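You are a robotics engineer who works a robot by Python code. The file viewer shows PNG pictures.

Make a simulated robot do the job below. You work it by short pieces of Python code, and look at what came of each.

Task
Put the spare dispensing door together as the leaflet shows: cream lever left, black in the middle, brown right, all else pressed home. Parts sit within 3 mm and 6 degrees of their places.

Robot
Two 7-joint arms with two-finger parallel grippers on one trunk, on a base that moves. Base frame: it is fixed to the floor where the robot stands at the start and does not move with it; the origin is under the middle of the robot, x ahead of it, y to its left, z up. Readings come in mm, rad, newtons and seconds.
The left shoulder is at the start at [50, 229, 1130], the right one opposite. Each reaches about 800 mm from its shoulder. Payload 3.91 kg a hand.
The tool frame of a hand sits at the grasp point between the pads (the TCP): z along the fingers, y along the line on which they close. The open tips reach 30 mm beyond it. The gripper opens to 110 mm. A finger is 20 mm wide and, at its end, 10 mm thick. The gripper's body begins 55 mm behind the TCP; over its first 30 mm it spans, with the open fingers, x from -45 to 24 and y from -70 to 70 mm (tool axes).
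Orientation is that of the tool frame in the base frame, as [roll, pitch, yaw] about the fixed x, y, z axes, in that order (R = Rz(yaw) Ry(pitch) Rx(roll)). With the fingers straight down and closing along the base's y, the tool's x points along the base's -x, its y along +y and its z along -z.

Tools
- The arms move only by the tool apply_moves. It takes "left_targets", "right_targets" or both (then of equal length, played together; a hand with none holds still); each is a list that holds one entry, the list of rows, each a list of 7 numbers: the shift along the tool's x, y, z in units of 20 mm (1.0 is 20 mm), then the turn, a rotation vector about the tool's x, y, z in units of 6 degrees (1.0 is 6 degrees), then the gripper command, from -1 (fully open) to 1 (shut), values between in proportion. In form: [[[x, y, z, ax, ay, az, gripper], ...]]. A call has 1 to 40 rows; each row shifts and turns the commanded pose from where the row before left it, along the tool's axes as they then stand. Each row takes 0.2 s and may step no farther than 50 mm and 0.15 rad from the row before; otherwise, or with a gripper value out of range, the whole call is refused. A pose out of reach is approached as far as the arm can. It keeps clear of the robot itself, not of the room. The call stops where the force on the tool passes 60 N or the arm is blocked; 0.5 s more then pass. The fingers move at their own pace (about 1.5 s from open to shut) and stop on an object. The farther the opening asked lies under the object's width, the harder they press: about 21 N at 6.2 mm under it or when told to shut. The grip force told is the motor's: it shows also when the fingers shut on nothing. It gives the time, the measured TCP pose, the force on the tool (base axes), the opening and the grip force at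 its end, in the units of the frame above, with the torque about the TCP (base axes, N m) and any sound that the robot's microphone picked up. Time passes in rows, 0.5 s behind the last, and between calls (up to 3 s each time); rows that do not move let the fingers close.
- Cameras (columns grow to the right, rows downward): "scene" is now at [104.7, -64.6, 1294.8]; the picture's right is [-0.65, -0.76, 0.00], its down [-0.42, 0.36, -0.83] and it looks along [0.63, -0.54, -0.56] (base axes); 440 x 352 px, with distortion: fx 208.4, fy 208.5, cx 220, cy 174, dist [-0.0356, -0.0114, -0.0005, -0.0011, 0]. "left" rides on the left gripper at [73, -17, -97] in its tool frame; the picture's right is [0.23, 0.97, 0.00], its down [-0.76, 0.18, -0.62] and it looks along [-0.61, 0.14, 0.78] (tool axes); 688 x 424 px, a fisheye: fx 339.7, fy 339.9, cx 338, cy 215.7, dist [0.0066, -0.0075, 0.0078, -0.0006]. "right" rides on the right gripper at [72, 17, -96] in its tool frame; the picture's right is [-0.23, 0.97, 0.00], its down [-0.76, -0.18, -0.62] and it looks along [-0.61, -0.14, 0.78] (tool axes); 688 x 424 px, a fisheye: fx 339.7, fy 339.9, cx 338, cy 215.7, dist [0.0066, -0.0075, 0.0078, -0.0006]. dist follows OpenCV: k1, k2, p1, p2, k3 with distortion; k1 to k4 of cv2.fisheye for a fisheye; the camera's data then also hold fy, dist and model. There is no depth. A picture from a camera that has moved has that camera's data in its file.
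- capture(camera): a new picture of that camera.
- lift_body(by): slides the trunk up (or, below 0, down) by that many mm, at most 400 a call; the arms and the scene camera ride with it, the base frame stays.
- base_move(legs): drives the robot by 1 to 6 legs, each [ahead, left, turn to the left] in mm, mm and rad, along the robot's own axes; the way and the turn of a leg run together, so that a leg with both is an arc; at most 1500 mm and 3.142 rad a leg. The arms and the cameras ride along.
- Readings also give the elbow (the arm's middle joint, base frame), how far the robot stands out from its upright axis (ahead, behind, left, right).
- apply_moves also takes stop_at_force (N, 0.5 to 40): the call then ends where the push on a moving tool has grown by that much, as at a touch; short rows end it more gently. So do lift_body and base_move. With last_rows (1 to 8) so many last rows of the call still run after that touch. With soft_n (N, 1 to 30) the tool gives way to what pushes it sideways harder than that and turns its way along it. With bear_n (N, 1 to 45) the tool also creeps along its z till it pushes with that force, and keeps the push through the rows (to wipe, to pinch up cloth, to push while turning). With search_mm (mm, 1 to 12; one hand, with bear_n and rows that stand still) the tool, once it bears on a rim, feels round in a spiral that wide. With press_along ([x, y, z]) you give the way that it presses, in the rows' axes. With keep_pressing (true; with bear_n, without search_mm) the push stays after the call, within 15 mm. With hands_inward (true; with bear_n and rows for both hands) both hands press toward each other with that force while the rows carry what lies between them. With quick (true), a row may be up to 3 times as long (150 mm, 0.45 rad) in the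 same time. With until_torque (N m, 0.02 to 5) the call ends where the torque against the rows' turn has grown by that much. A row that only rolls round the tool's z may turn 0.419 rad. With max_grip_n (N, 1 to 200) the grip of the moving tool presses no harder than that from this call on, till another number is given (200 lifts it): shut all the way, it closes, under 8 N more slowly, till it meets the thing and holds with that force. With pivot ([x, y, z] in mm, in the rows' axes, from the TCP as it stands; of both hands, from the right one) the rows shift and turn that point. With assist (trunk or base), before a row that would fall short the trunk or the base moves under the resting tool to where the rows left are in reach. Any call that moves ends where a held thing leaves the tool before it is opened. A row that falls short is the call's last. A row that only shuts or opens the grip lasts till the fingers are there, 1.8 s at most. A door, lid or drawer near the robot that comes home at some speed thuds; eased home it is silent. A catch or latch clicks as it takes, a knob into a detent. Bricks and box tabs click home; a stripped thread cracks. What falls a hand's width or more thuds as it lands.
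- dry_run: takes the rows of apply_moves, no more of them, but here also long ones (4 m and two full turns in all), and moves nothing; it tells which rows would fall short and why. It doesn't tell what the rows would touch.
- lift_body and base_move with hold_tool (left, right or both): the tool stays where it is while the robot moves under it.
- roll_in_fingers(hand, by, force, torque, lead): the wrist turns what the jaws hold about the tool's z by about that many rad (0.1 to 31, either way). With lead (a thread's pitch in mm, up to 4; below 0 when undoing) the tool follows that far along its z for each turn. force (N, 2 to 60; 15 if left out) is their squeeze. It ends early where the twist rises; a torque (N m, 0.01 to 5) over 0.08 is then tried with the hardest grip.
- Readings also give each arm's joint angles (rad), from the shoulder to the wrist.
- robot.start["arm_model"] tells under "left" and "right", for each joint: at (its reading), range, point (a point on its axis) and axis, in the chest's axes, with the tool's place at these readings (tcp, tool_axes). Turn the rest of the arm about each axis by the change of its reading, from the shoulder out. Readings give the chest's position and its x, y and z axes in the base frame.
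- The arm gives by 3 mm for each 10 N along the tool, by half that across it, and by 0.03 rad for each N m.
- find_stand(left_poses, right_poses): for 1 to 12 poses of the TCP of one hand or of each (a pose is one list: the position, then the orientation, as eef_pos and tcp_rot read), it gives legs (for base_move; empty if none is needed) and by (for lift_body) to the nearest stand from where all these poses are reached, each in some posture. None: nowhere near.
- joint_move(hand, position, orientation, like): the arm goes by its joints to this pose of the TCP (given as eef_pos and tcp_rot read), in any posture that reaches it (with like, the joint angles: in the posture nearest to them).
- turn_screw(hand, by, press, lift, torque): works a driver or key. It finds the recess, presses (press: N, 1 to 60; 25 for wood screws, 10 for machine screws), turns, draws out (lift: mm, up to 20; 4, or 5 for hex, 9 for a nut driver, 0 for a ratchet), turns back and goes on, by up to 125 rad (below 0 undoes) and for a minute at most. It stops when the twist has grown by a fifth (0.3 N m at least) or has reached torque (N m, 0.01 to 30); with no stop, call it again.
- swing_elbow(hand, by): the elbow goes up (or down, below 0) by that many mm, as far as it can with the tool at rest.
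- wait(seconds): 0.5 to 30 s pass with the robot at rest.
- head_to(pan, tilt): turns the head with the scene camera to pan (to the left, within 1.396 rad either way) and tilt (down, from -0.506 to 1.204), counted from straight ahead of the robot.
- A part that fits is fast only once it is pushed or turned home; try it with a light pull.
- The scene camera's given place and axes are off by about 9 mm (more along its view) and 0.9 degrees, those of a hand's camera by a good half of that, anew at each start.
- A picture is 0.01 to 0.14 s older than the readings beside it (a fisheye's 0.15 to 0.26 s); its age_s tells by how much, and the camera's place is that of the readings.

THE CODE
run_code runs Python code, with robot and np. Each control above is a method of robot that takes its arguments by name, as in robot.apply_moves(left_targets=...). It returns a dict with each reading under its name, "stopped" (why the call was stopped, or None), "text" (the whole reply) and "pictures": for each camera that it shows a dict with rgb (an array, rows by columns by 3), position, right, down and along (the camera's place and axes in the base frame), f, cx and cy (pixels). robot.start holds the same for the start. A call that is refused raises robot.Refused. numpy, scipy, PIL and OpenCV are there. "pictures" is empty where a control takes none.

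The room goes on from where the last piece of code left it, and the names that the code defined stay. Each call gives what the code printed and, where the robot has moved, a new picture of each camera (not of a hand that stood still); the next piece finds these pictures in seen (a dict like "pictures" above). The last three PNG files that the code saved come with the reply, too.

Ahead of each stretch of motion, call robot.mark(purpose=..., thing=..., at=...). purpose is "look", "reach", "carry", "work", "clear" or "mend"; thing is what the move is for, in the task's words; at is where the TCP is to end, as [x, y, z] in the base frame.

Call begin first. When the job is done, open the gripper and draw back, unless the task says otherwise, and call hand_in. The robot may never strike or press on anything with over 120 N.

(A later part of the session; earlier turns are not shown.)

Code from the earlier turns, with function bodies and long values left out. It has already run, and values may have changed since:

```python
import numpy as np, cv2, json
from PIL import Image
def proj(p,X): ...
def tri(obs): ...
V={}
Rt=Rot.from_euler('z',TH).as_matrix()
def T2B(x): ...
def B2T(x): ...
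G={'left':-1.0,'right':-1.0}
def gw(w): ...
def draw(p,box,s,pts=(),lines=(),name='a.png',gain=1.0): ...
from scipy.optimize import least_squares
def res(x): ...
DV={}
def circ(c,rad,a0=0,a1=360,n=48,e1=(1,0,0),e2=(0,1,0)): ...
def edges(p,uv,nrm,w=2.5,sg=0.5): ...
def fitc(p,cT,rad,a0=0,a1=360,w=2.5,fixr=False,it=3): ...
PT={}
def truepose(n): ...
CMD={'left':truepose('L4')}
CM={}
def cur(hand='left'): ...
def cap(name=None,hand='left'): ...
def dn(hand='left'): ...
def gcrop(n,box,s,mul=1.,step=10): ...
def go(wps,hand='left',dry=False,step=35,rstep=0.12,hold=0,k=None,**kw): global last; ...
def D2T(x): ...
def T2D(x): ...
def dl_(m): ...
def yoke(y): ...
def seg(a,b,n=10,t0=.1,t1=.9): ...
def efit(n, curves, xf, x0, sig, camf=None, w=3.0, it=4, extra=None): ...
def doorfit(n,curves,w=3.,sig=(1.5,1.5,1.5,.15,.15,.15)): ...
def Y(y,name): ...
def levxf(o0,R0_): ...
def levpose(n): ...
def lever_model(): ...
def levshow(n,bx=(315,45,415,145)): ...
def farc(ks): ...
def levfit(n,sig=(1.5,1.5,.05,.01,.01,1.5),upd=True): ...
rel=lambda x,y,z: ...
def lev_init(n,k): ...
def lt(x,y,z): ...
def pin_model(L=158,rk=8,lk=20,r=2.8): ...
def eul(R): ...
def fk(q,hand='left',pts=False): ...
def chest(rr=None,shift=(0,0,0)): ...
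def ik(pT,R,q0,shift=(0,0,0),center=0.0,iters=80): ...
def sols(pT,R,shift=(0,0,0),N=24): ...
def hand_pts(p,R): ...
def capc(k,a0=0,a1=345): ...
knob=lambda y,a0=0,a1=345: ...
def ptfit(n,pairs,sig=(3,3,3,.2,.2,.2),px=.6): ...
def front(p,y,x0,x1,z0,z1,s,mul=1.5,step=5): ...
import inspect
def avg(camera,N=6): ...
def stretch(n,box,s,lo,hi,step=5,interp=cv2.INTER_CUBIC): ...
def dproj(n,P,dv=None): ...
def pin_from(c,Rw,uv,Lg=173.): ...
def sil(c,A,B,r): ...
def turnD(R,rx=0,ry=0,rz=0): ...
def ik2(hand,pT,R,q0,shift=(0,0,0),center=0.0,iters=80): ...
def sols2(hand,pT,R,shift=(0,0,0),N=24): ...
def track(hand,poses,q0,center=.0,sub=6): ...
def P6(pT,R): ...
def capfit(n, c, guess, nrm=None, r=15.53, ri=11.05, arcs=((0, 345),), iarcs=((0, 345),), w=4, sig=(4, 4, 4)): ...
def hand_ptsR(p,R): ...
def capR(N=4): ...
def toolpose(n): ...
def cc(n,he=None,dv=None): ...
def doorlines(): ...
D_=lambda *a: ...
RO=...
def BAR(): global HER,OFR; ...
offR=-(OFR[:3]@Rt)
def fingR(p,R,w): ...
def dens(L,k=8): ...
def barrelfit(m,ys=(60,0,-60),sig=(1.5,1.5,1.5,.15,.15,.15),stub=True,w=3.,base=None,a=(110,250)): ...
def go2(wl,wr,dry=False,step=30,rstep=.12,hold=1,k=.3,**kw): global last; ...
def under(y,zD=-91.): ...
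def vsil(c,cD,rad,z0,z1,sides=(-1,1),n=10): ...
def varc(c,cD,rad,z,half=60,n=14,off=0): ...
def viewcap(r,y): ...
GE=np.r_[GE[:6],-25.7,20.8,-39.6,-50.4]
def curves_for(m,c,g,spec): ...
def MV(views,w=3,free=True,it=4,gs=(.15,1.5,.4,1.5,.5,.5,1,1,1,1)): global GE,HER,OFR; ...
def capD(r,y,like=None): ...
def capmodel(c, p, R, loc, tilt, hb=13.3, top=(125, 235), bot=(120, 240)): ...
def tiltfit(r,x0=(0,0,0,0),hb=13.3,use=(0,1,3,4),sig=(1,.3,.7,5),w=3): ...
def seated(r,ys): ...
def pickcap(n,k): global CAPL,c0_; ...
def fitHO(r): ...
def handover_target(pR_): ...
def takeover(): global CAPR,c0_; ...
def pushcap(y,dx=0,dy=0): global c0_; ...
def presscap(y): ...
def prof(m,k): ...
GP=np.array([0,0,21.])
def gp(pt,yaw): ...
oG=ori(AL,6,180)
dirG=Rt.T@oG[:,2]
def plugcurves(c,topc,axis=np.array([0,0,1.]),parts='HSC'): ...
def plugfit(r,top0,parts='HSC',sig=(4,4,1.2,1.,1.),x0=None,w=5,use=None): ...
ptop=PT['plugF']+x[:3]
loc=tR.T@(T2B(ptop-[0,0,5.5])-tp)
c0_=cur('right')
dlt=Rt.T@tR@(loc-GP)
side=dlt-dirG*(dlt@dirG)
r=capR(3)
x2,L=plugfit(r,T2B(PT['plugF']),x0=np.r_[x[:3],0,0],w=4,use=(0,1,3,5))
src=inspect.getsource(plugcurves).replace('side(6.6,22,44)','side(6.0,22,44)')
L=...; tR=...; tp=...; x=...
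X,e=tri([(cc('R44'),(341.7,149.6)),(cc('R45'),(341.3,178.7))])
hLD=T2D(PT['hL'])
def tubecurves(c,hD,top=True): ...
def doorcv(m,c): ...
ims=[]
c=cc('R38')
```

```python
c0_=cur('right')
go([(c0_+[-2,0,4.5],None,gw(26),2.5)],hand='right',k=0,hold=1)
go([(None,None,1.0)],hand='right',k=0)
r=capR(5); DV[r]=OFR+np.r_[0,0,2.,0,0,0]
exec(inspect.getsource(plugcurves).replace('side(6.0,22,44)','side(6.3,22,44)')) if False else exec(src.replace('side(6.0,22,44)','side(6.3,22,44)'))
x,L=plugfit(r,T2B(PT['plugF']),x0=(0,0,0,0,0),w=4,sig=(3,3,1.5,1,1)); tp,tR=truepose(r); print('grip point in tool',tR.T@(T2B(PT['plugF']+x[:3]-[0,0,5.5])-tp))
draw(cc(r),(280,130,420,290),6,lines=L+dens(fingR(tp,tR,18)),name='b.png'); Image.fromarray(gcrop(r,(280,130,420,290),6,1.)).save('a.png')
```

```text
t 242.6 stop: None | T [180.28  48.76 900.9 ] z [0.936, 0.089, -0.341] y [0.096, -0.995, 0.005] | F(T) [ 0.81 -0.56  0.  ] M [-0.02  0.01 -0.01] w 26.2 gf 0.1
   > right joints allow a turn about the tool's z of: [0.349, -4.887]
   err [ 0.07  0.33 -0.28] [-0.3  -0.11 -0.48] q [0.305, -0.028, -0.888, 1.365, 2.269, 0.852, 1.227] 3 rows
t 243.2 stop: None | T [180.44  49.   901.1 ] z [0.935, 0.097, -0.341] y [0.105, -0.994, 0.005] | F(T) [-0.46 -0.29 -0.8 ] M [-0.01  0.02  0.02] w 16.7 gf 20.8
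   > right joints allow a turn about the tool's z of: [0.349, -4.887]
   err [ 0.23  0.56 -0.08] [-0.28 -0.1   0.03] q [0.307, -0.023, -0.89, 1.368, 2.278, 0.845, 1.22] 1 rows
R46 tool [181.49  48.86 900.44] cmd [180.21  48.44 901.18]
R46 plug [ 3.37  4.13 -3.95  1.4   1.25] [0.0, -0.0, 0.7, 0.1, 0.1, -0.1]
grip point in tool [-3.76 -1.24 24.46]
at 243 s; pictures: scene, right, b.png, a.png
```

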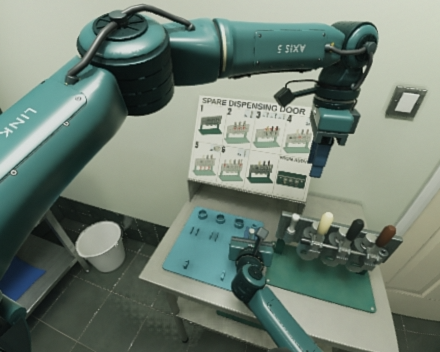

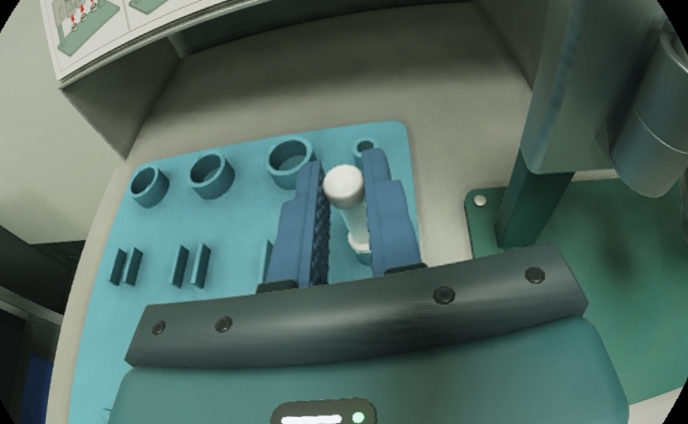

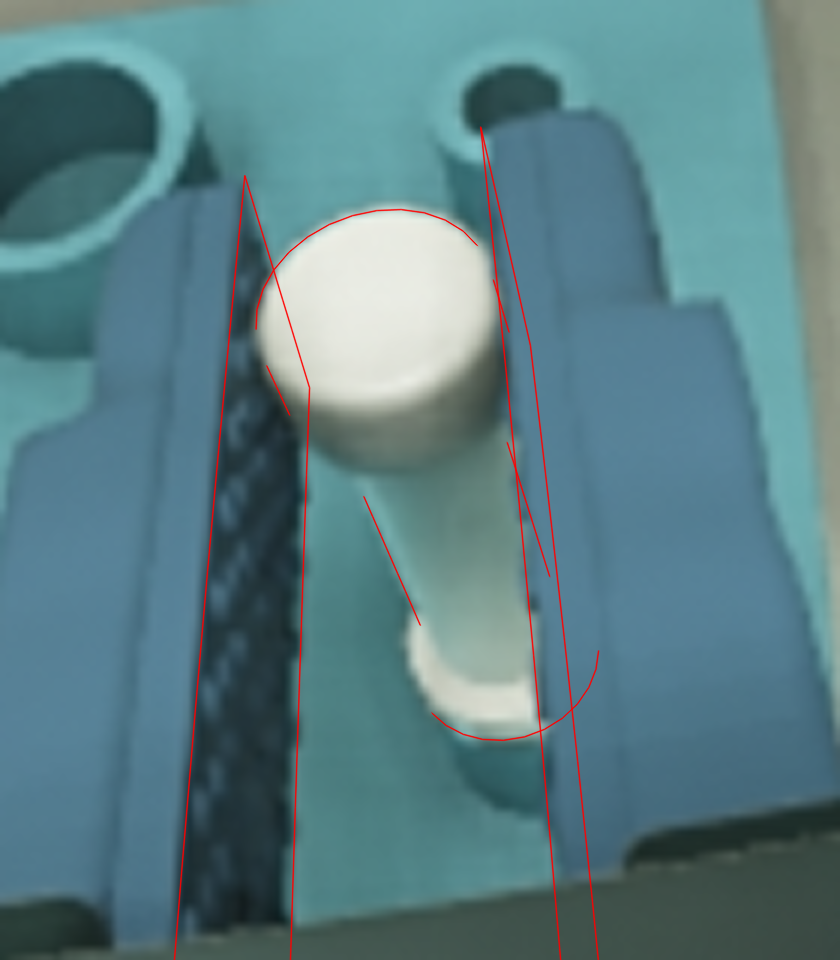

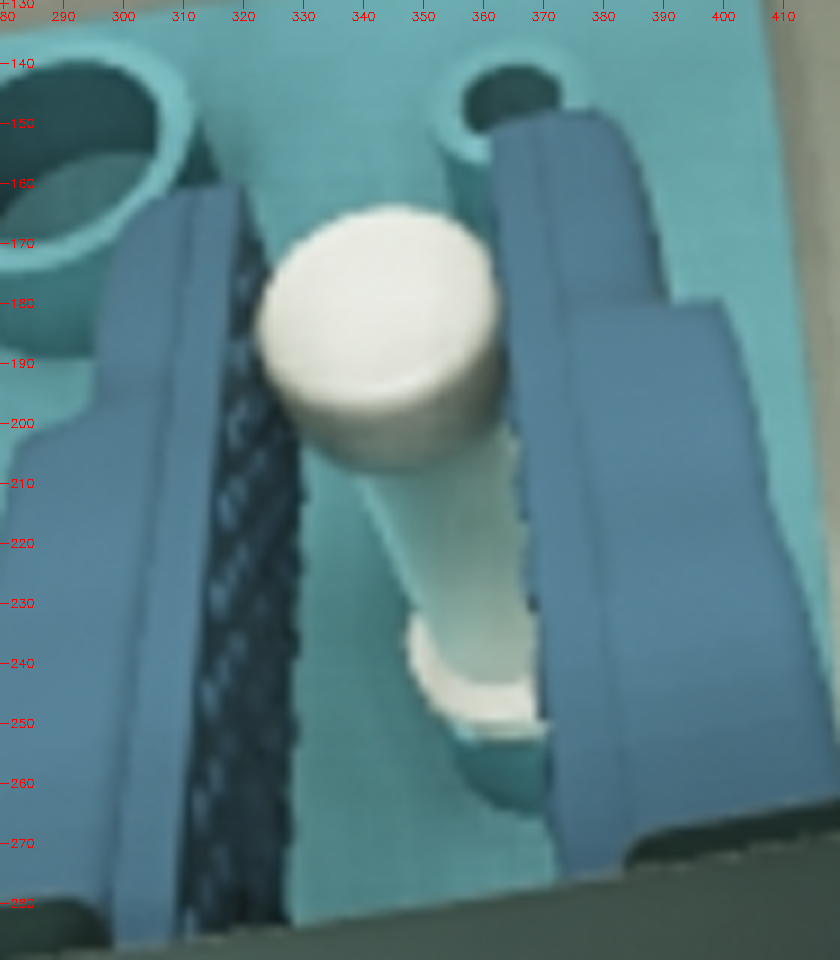

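```python
c0_=cur('right'); GP=oG.T@Rt@(PT['plugF']-[0,0,5.5]-(c0_-offR)); print(GP)
YH=16; hov=PT['hR']+[-1,-9,68+12]
W=[(c0_+[0,0,26],oG,None,9),gp((130,38,932),6)+(None,26),gp((84,-40,936),6)+(None,36),gp((80,-190,965),10)+(None,38),gp((86,-290,1042),YH)+(None,36),gp((135,-290,1064),YH)+(None,26),gp(hov+[-4,0,3],YH)+(None,14),gp(hov,YH)+(None,3)]
print([np.round(w[0]) for w in W])
robot.mark(purpose='carry',thing='plug',at=T2B(gp(PT['hR']+[0,0,50],YH)[0]).tolist())
d=go(W,hand='right',dry=True)
assert 'every row' in d['text']
go(W,hand='right',k=0,hold=2)
r=capR(6); DV[r]=OFR.copy(); hRD=T2D(PT['hR'])
draw(cc(r),(0,0,688,424),2,lines=doorlines()+[T2B(circ(PT['hR'],11.3)),T2B(circ(PT['pR'],12))],name='b.png',gain=1.3); Image.fromarray(gcrop(r,(290,150,410,300),7,1.2)).save('a.png')
n=cap(); CM.pop(n,None); V[n]=avg('left',6); Image.fromarray(gcrop(n,(270,170,380,290),7,1.2)).save('c.png')
```

```text
[ 0.89  1.69 20.03]
[array([180.,  48., 927.]), array([114.,  38., 938.]), array([ 68., -40., 942.]), array([  64., -192.,  971.]), array([  70., -294., 1048.]), array([ 119., -294., 1070.]), array([ 141., -288., 1069.]), array([ 145., -288., 1066.])]
25 rows; every row is in reach
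t 249.6 stop: None | T [ 143.73 -288.83 1068.7 ] z [0.906, 0.252, -0.342] y [0.269, -0.963, 0.003] | F(T) [ 0.17 -0.38  0.  ] M [ 0.    0.03 -0.01] w 16.6 gf 20.4
   > right joints allow a turn about the tool's z of: [1.222, -5.061]
   err [-1.45 -0.87  2.67] [-0.14 -0.06 -0.42] q [1.293, 1.41, -1.806, 2.15, 2.826, 0.518, 1.754] 27 rows
R47 tool [ 144.37 -288.65 1067.93] cmd [ 145.18 -287.96 1066.03]
L69 tool [ 162.57  -53.28 1209.08] cmd [ 162.58  -53.36 1208.8 ]
at 250 s; pictures: scene, right, b.png, a.png, c.png
```

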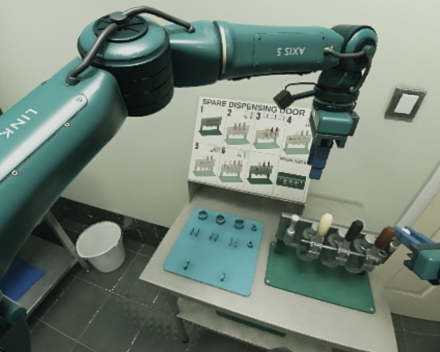

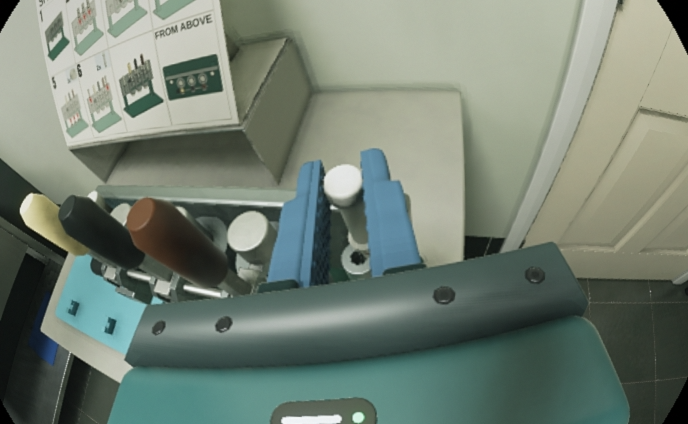

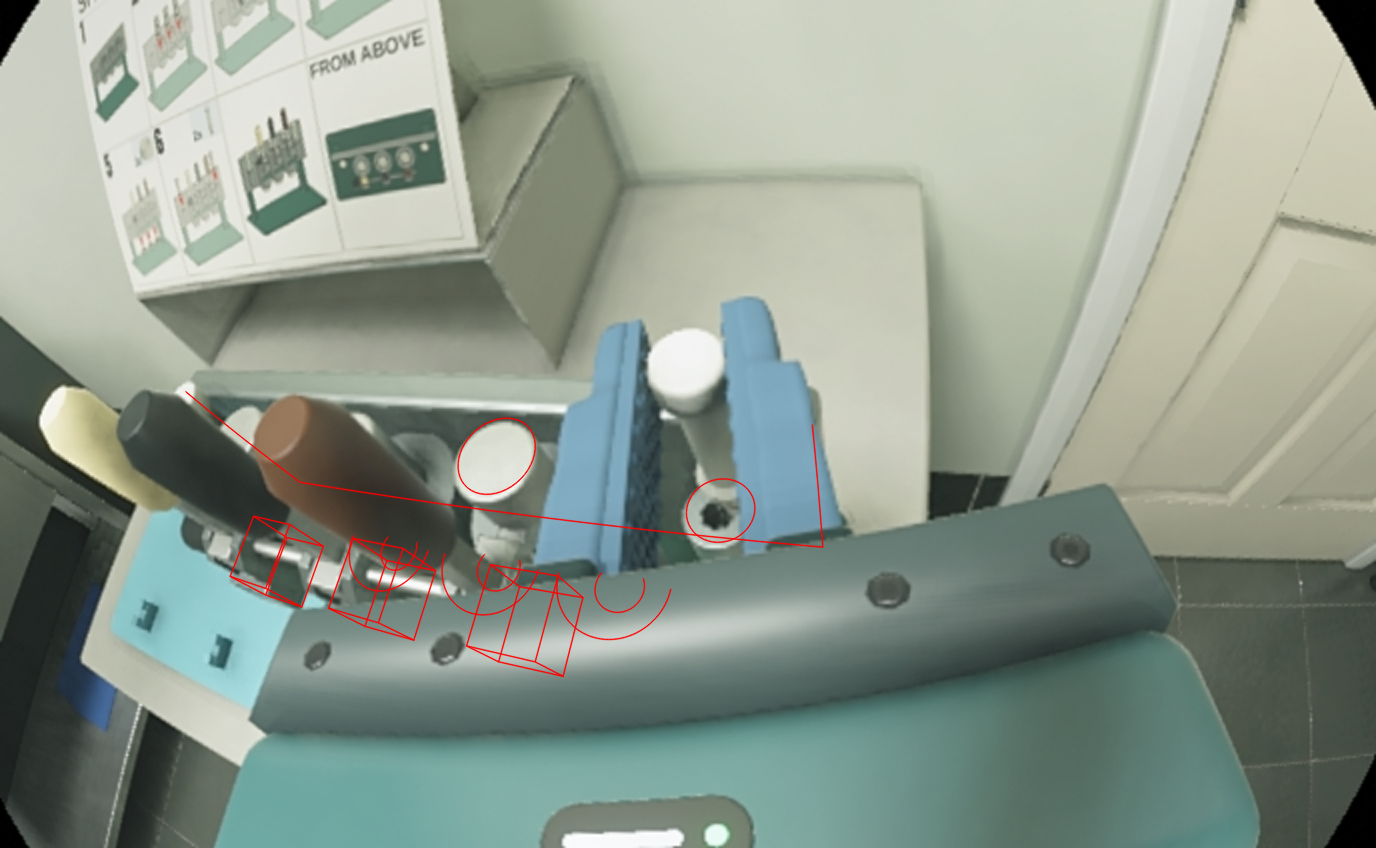

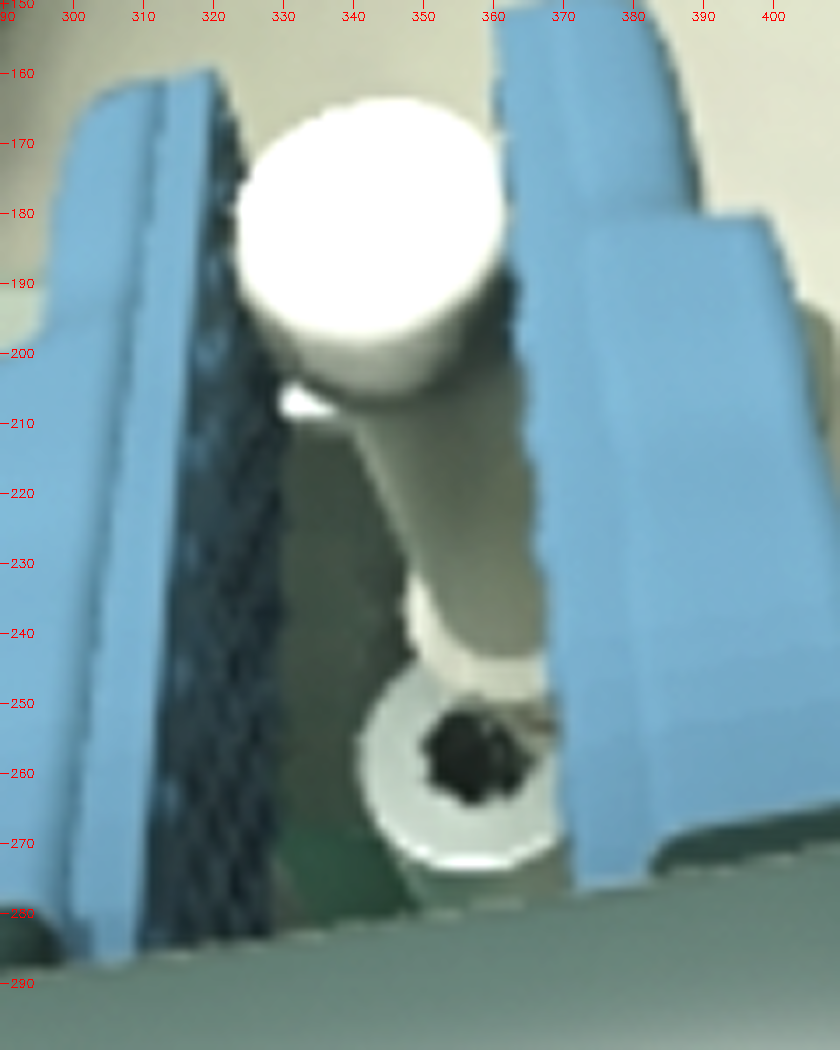

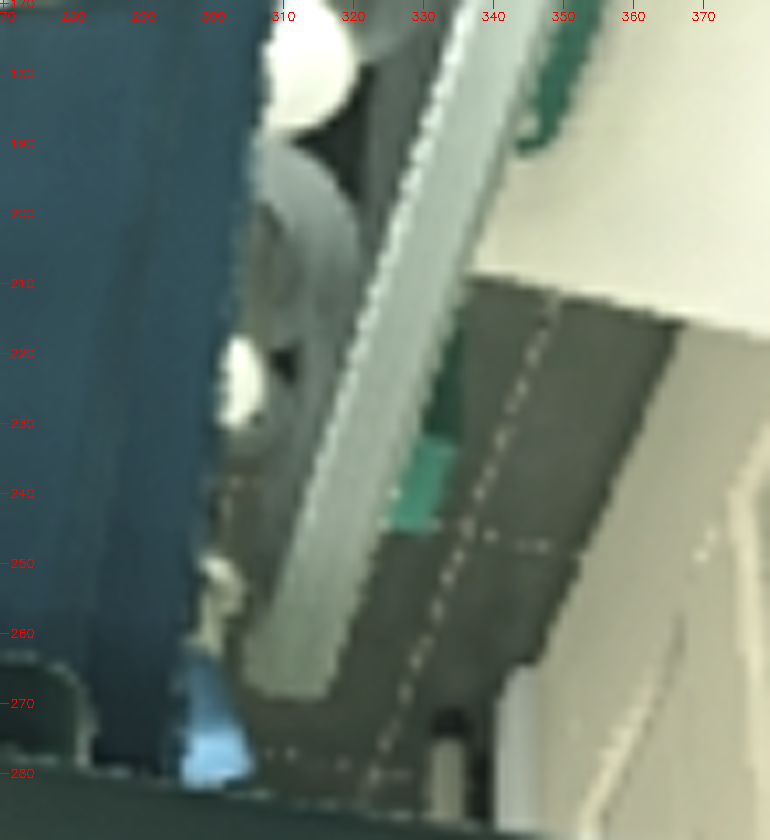

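```python
# pose of the view at the grasp
def posefit(m,curves,pts,x0,sig=(3,3,3,.25,.25,.25),w=4):
    ex=(lambda y:((proj(cc(m,dv=y),T2B([a for a,b in pts]))-np.array([b for a,b in pts]))/.8).ravel()) if pts else None
    DV[m]=efit(m,curves,lambda x,A:A,x0,sig,camf=lambda x:cc(m,dv=x),w=w,it=5,extra=ex) if not pts else None
    if pts:
        x=np.array(x0,float)
        for i in range(5):
            E=[]
            for cv in curves:
                uv=proj(cc(m,dv=x),cv); tg=np.gradient(uv,axis=0); nr=np.stack([tg[:,1],-tg[:,0]],1); nr/=np.linalg.norm(nr,axis=1)[:,None]; E.append(edges(V[m],uv,nr,max(1.3,w*.7**i))+(nr,))
            rs=lambda y:[((proj(cc(m,dv=y),cv)-e)*nr).sum(1)*np.clip(mm/15,0,1)*np.sqrt(min(1,8/len(cv))) for cv,(e,mm,nr) in zip(curves,E)]
            x=least_squares(lambda y:np.r_[np.concatenate(rs(y))/.5,ex(y),(y-np.array(x0))/np.array(sig)],x,loss='soft_l1').x
        DV[m]=x; print(m,x-OFR,[round(float(np.median(a)),1) for a in rs(x)],(ex(x)*.8).round(1))
c=cc('R46')
cv46=[T2B(D2T(varc(c,hLD[:2],11.,hLD[2]-39.5,half=60))),T2B(circ((265.8,47.1,843.2),5.4,60,250,14))]
posefit('R46',cv46,[(PT['scrBL'],(480.6,200.7))],OFR+np.r_[0,0,2.,0,0,0]); c=cc('R46'); p46,R46=truepose('R46')
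hb,rb,e=fitc(c,(196.3,49,827.),9.3,a0=115,a1=190,fixr=True,w=3); cb,_,e2=fitc(c,(196.3,49,849.),9.,a0=85,a1=190,fixr=True,w=3); ht,rt,e3=fitc(c,(196.3,49,900.),8.7,a0=-70,a1=110,w=3)
print('holder base',hb,'collar',cb,'head',ht,rt)
for k,X in (('base',hb),('collar',cb),('head',ht)): print(k,R46.T@(T2B(X)-p46))
draw(c,(290,130,520,290),5,lines=cv46+[T2B(circ(hb,9.3)),T2B(circ(cb,9)),T2B(circ(ht,rt))],name='a.png')
r='R47'; hRt=D2T(np.array([12.9,-112.2,-19.7]))
cv47=[T2B(circ(hRt,11.26,80,215,16)),T2B(circ(D2T((0,-60,34.2)),11.9,0,345,24))]
posefit(r,cv47,[],OFR+np.r_[Rt@[1,-1,1],0,0,0]); print(DV[r]-OFR)
draw(cc(r),(210,150,400,300),6,lines=cv47+[T2B(circ(hRt,5.2))],name='b.png')
```

```text
R46 [ 0.6  -3.14 -0.47  0.01  0.59  0.37] [0.0, -0.2] [-2.9 -0.7]
holder base [195.71  46.66 827.  ] collar [195.8   47.26 849.  ] head [195.67  48.28 900.  ] 8.487399154395836
base [-63.05   1.57  40.55]
collar [-42.34   1.01  33.14]
head [ 5.56  0.05 15.61]
R47 efit [-0.69  1.85  0.51 -0.7  -0.07 -0.13] res [0.1, 0.9]
[ 2.59  0.63  0.34 -0.92  0.3  -0.14]
at 250 s; pictures: a.png, b.png
```

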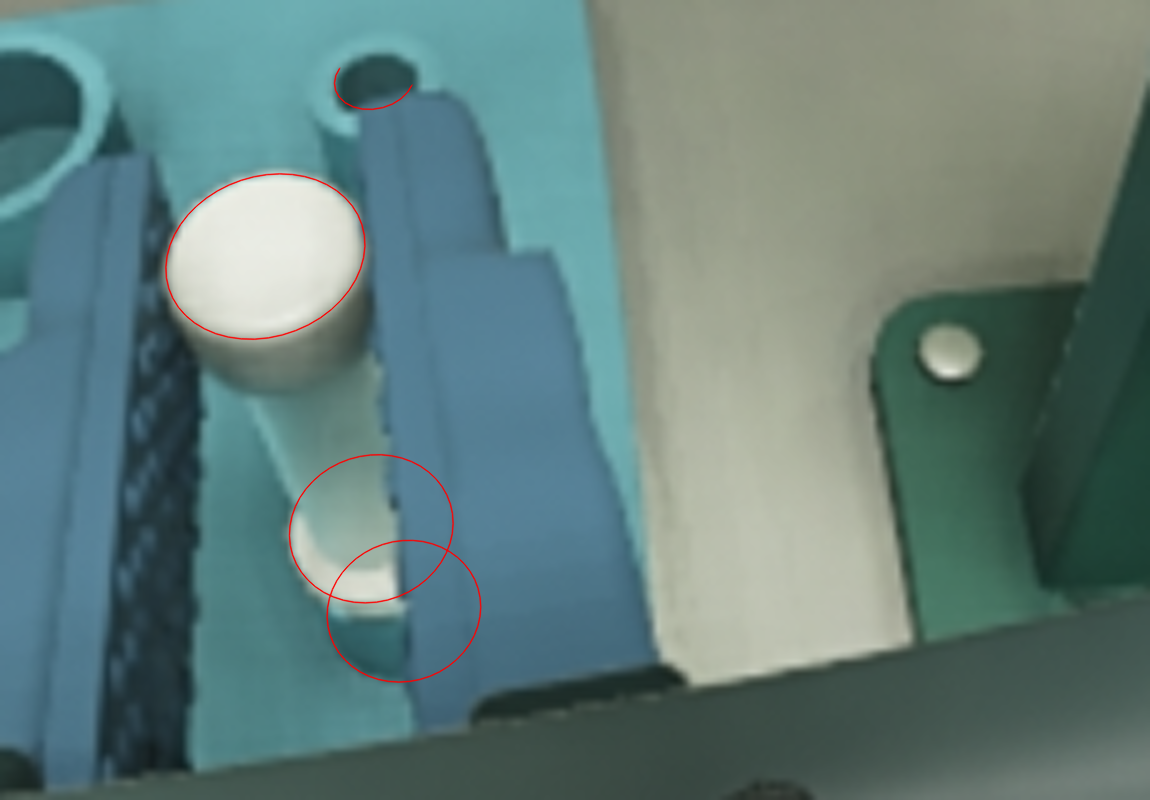

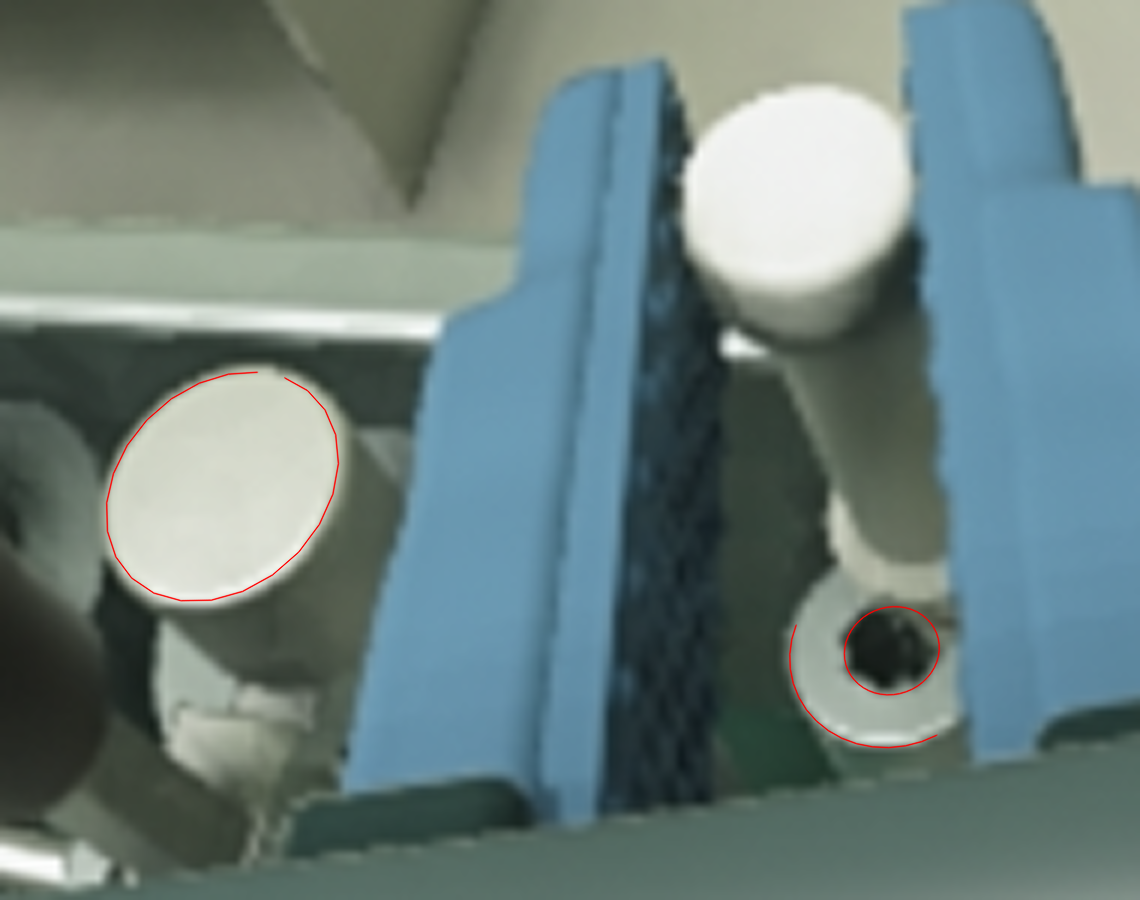

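```python
cv47=[T2B(circ(hRt,11.26,80,215,16)),T2B(circ(D2T((0,-60,34.2)),12.4,0,345,24))]
posefit(r,cv47,[],OFR+np.r_[Rt@[1,-1,1],0,0,0],sig=(3,3,2,.2,.2,.2)); print(DV[r]-OFR)
TIP=np.array([-63.7,1.45,41.4]); HEAD=np.array([4.8,0,17.])
tp,tR=truepose(r); dT=B2T(tp+tR@TIP)-hRt; ax=Rt.T@tR@(HEAD-TIP); print('tip less hole',dT,'lean',np.degrees(ax[:2]/ax[2]),'tip px',proj(cc(r),tp+tR@TIP))
c0_=cur('right'); mv=-dT+[0,0,4.5]
robot.mark(purpose='work',thing='plug',at=T2B(c0_+mv-[0,0,22]).tolist())
W=[(c0_+mv*[1,1,.45],None,None,4),(c0_+mv,None,None,2.5)]
go(W,hand='right',dry=True); go(W,hand='right',k=0,hold=2)
def holefit(r,like):
    posefit(r,[T2B(circ(hRt,11.26,110,205,14)),T2B(circ(D2T((0,-60,34.2)),12.4,0,345,24))],[],DV[like].copy(),sig=(2,2,1.5,.15,.15,.15),w=4)
    tp,tR=truepose(r); dT=B2T(tp+tR@TIP)-hRt; print('tip less hole',dT)
    draw(cc(r),(210,150,400,300),6,lines=[T2B(circ(hRt,11.26)),T2B(circ(D2T((0,-60,34.2)),12.4)),circ(tp+tR@TIP,4.9)],name='b.png'); Image.fromarray(gcrop(r,(330,215,390,285),12,1.2,5)).save('a.png'); return dT
r=capR(6); dT=holefit(r,'R47')
```

```text
R47 efit [-1.66  0.41  1.39 -0.   -0.37  0.04] res [0.1, 0.3]
[ 1.62 -0.8   1.22 -0.21 -0.    0.04]
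tip less hole [ -1.73 -10.57  16.23] lean [-0.39  1.3 ] tip px [370.11 251.26]
6 rows; every row is in reach
t 251.3 stop: None | T [ 145.64 -278.12 1055.4 ] z [0.906, 0.252, -0.342] y [0.269, -0.963, 0.003] | F(T) [-0.03 -0.41 -0.8 ] M [-0.    0.01 -0.01] w 16.6 gf 21.0
   > right joints allow a turn about the tool's z of: [1.222, -5.061]
   err [-1.27 -0.73  1.1 ] [-0.14 -0.06 -0.42] q [1.257, 1.368, -1.803, 2.142, 2.78, 0.559, 1.789] 8 rows
R48 tool [ 145.57 -278.17 1055.73] cmd [ 146.91 -277.39 1054.3 ]
R48 efit [-2.09  0.27  1.93 -0.05 -0.33  0.01] res [0.0, 0.2]
tip less hole [-0.96 -0.41  4.56]
at 251 s; pictures: scene, right, b.png, a.png
```

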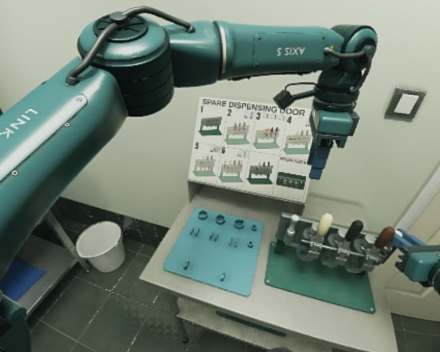

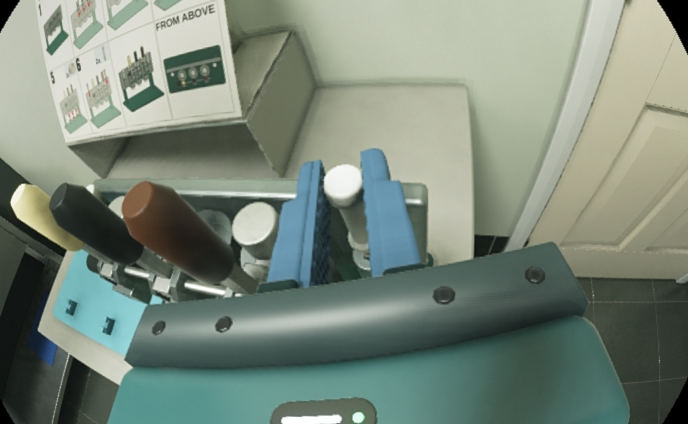

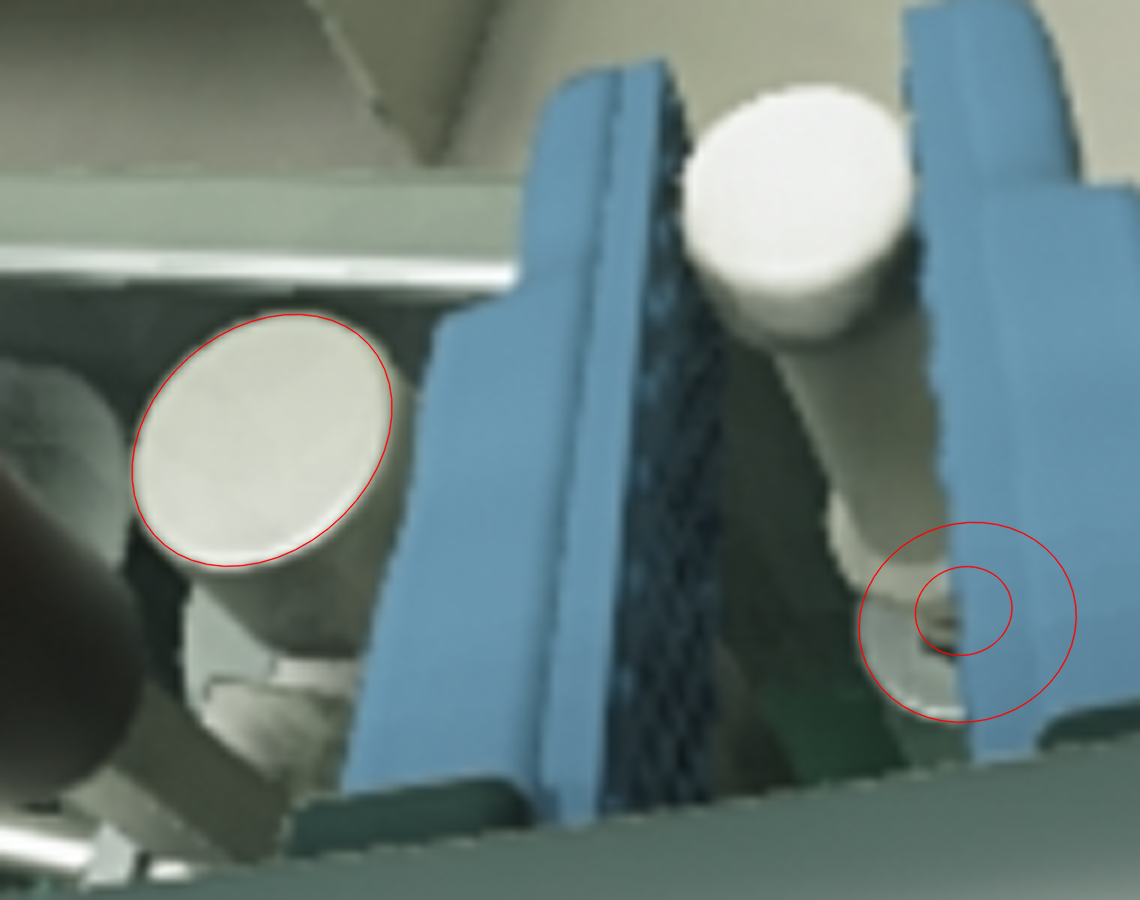

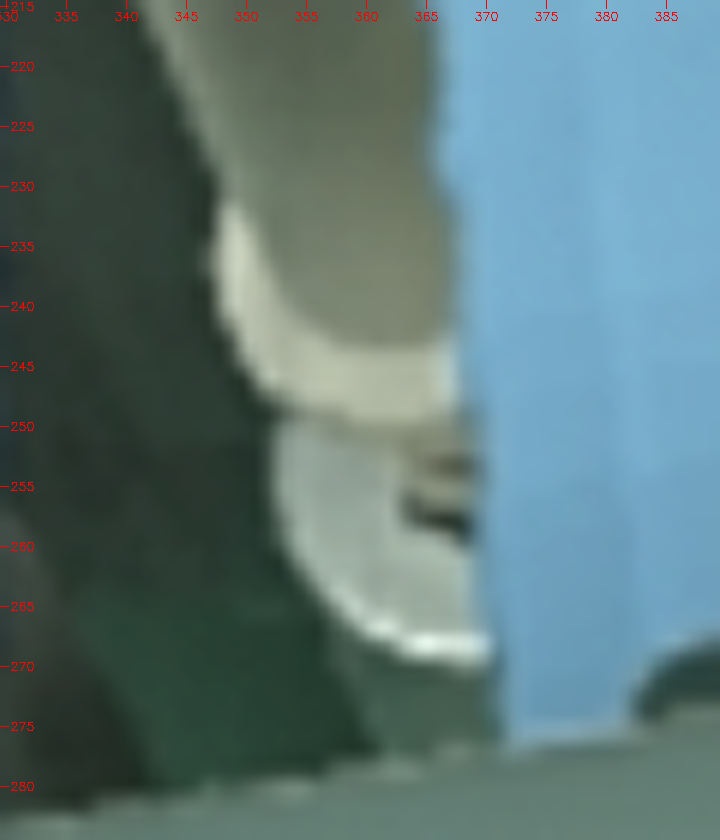

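```python
import inspect
print(CMD,G)
r=capR(); print(r); holefit(r,'R48')
```

```text
{'left': (array([ 565. , -618.9, 1208.8]), array([[ 0.14,  0.99, -0.02],
       [ 0.99, -0.14, -0.02],
       [-0.03, -0.01, -1.  ]])), 'right': (array([ 509.48, -836.51, 1054.3 ]), array([[ 0.34,  0.1 ,  0.94],
       [ 0.03, -1.  ,  0.09],
       [ 0.94,  0.  , -0.34]]))} {'left': 0.2727272727272727, 'right': 1.0}
R49 tool [ 145.57 -278.17 1055.73] cmd [ 146.91 -277.39 1054.3 ]
R49
R49 efit [-2.14  0.26  2.07 -0.09 -0.29 -0.01] res [0.0, 0.3]
tip less hole [-1.05 -0.49  4.69]
at 251 s; pictures: b.png, a.png
```

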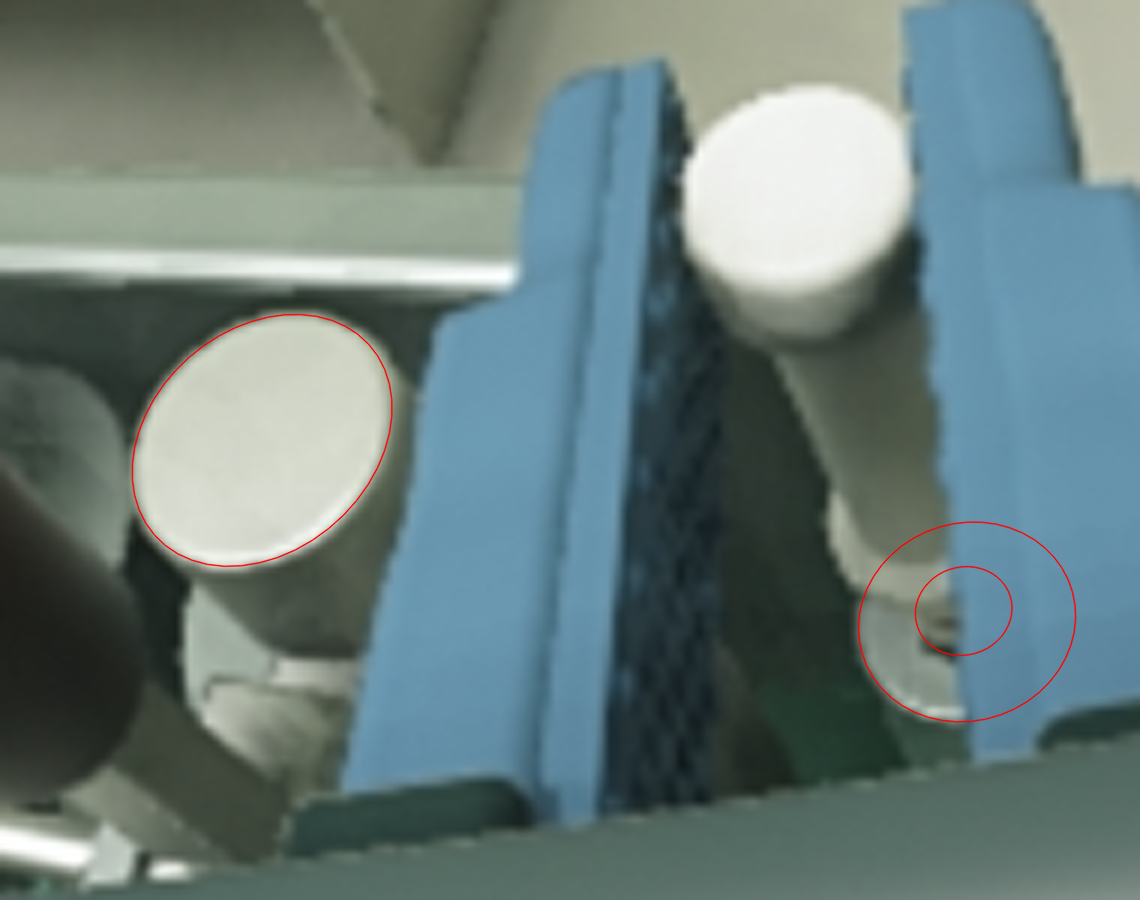

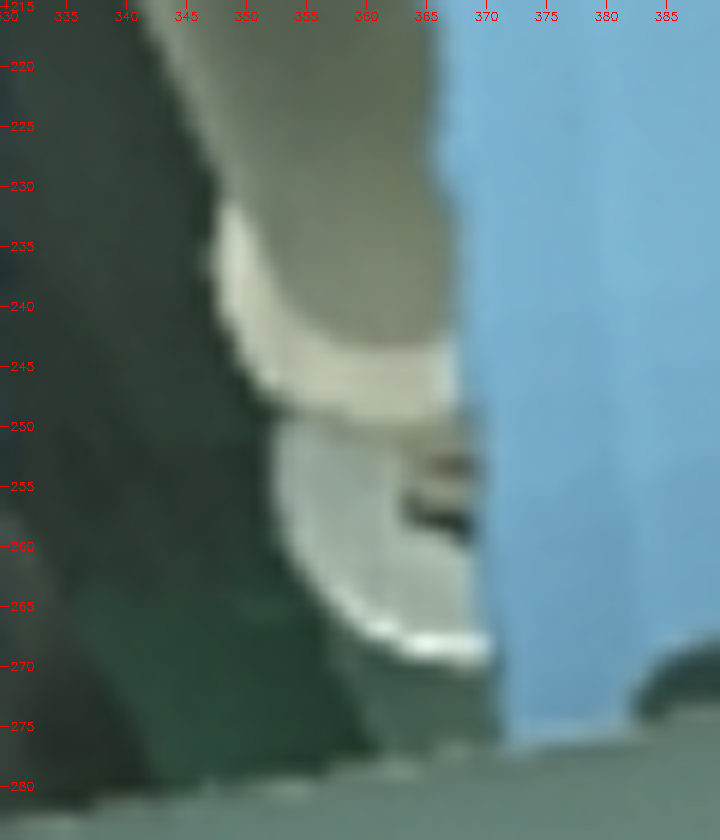

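```python
c=cur('right'); 
robot.mark(purpose='carry',thing='right plug',at=T2B(c+[.5,.4,-15]).tolist())
rr=go([(c+[.5,.4,-2],None,None,1),(c+[.6,.3,-15],None,None,1)],hand='right',k=0,stop_at_force=4)
r=capR(); holefit(r,'R49')
```

```text
t 255.0 stop: None | T [ 145.85 -277.57 1041.6 ] z [0.908, 0.248, -0.339] y [0.267, -0.964, 0.009] | F(T) [ 1.06 -1.94  0.7 ] M [-0.15 -0.05 -0.07] w 16.6 gf 20.9
   > right joints allow a turn about the tool's z of: [1.396, -5.061]
   err [-1.66 -0.48  2.3 ] [-0.44 -0.33 -0.53] q [1.208, 1.34, -1.798, 2.11, 2.704, 0.574, 1.843] 17 rows
R50 tool [ 146.23 -277.62 1041.11] cmd [ 147.51 -277.09 1039.3 ]
R50 efit [-1.44  0.64  2.34 -0.16 -0.31  0.02] res [0.1, 0.2]
tip less hole [ 0.52  0.1  -9.6 ]
at 255 s; pictures: scene, right, b.png, a.png
```

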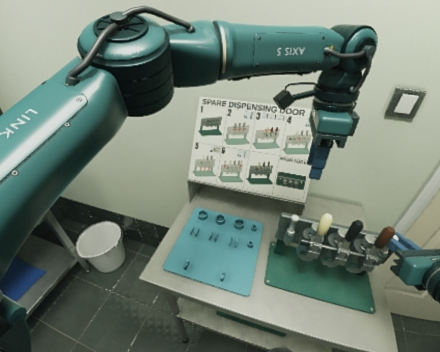

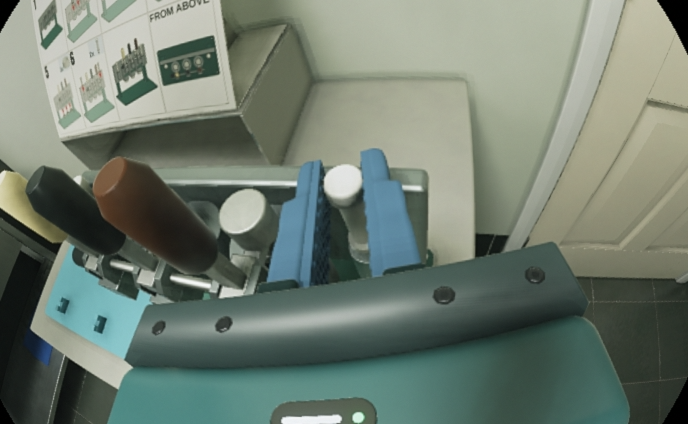

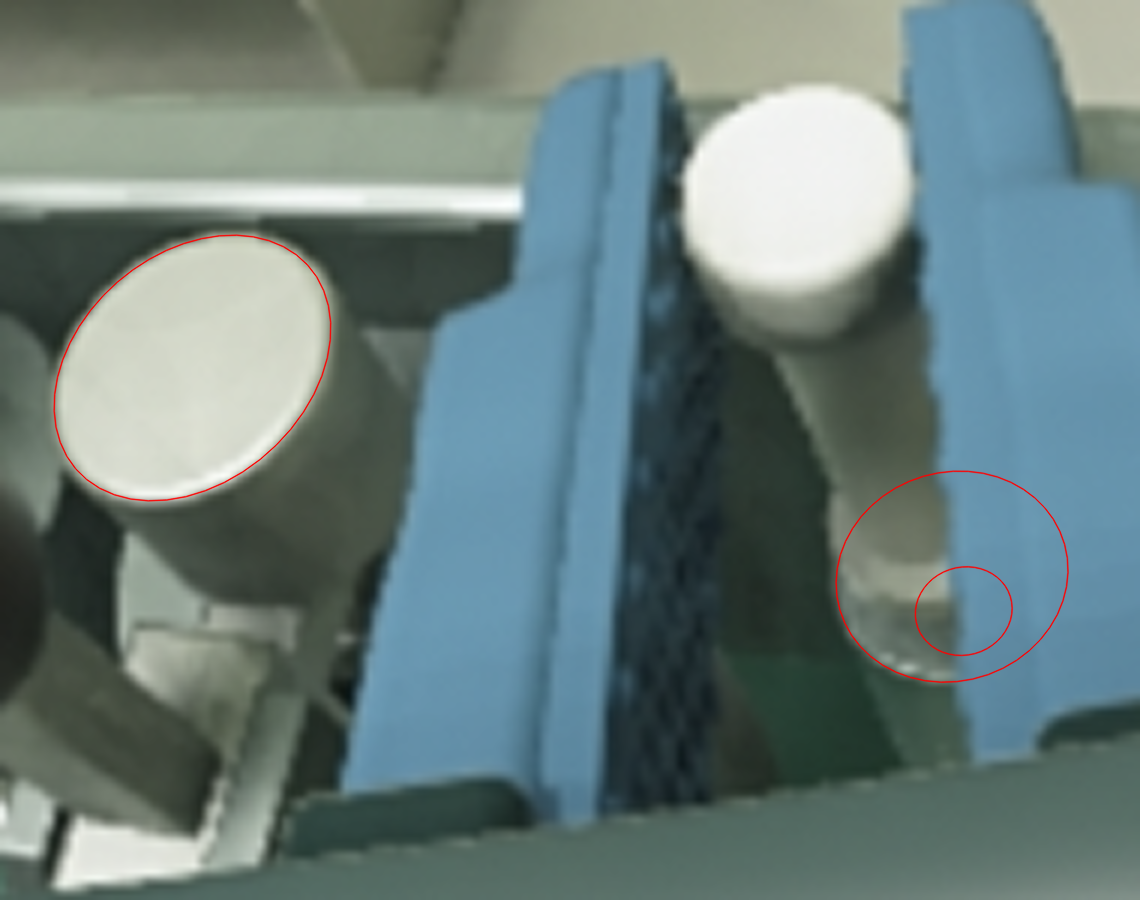

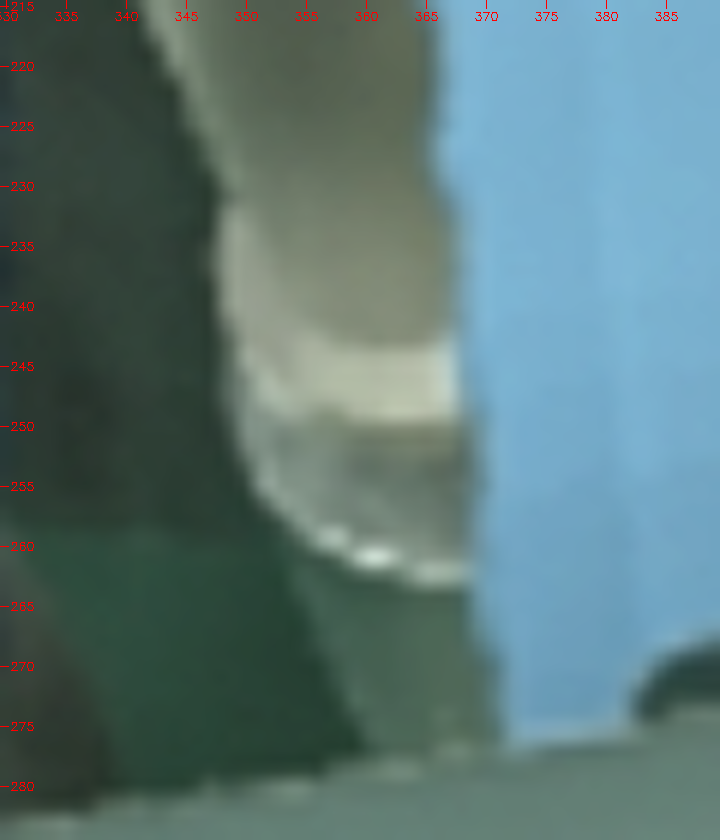

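```python
robot.mark(purpose='work',thing='right plug',at=T2B(cur('right')+[0,0,-7]).tolist())
cb_=CMD['right']
rr=go([(None,None,None)],hand='right',k=0,hold=7,bear_n=14,press_along=dn('right'))
print(rr['text'])
r=capR(); holefit(r,'R50')
```

```text
t 257.0 stop: None | T [ 145.68 -277.2  1039.1 ] z [0.914, 0.244, -0.324] y [0.263, -0.965, 0.015] | F(T) [-1.26 -3.69 12.8 ] M [-0.14 -0.32 -0.12] w 17.0 gf 21.1
   > right joints allow a turn about the tool's z of: [1.222, -5.236]
   err [-1.83 -0.11 -0.2 ] [-0.53 -1.25 -0.76] q [1.18, 1.333, -1.787, 2.1, 2.649, 0.586, 1.881] 8 rows
clock: 257.0
left_eef_pos: [563.4, -619.4, 1211.2]
left_tcp_rot: [-3.133, 0.027, 1.429]
left_force: [-1.1, -0.2, -0.1]
left_mean force: [-0.2, 0.04, 0.11]
left_moment: [-0.01, 0.0, 0.04]
left_gripper_width: 39.8
left_grasp_force: 0.0
left_joint angles: [1.95, -0.084, -1.796, 0.963, -1.094, 1.569, 2.602]
left_elbow: [435.9, -345.8, 1385.9]
right_eef_pos: [508.3, -836.1, 1039.1]
right_tcp_rot: [3.096, -1.24, 0.129]
right_force: [-1.9, -3.4, 12.8]
right_mean force: [-1.49, -3.68, 11.66]
right_moment: [-0.19, -0.29, -0.12]
right_gripper_width: 17.0
right_grasp_force: 21.1
right_joint angles: [1.18, 1.333, -1.787, 2.1, 2.649, 0.586, 1.881]
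right_elbow: [115.2, -1005.6, 1237.6]
right joints allow a turn about the tool's z of: [1.222, -5.236]
trunk travel left (down, up): [-497.0, 6.0]
robot x, y, heading: [70.5, -469.9, -0.168]
stands out: [567.0, 295.0, 295.0, 590.0]
chest position: [70.8, -468.6, 1277.5]
chest axes: [[0.986, -0.1668, 0.0013], [0.1668, 0.986, -0.0002], [-0.0012, 0.0004, 1.0]]
head pan, tilt: [0.302, 0.651]
R51 tool [ 146.8  -277.33 1038.58] cmd [ 145.68 -277.2  1039.1 ]
R51 efit [-2.44  0.37  1.51 -0.22 -0.31  0.04] res [-0.0, 0.2]
tip less hole [  1.47  -0.26 -12.64]
at 257 s; pictures: scene, b.png, a.png
```

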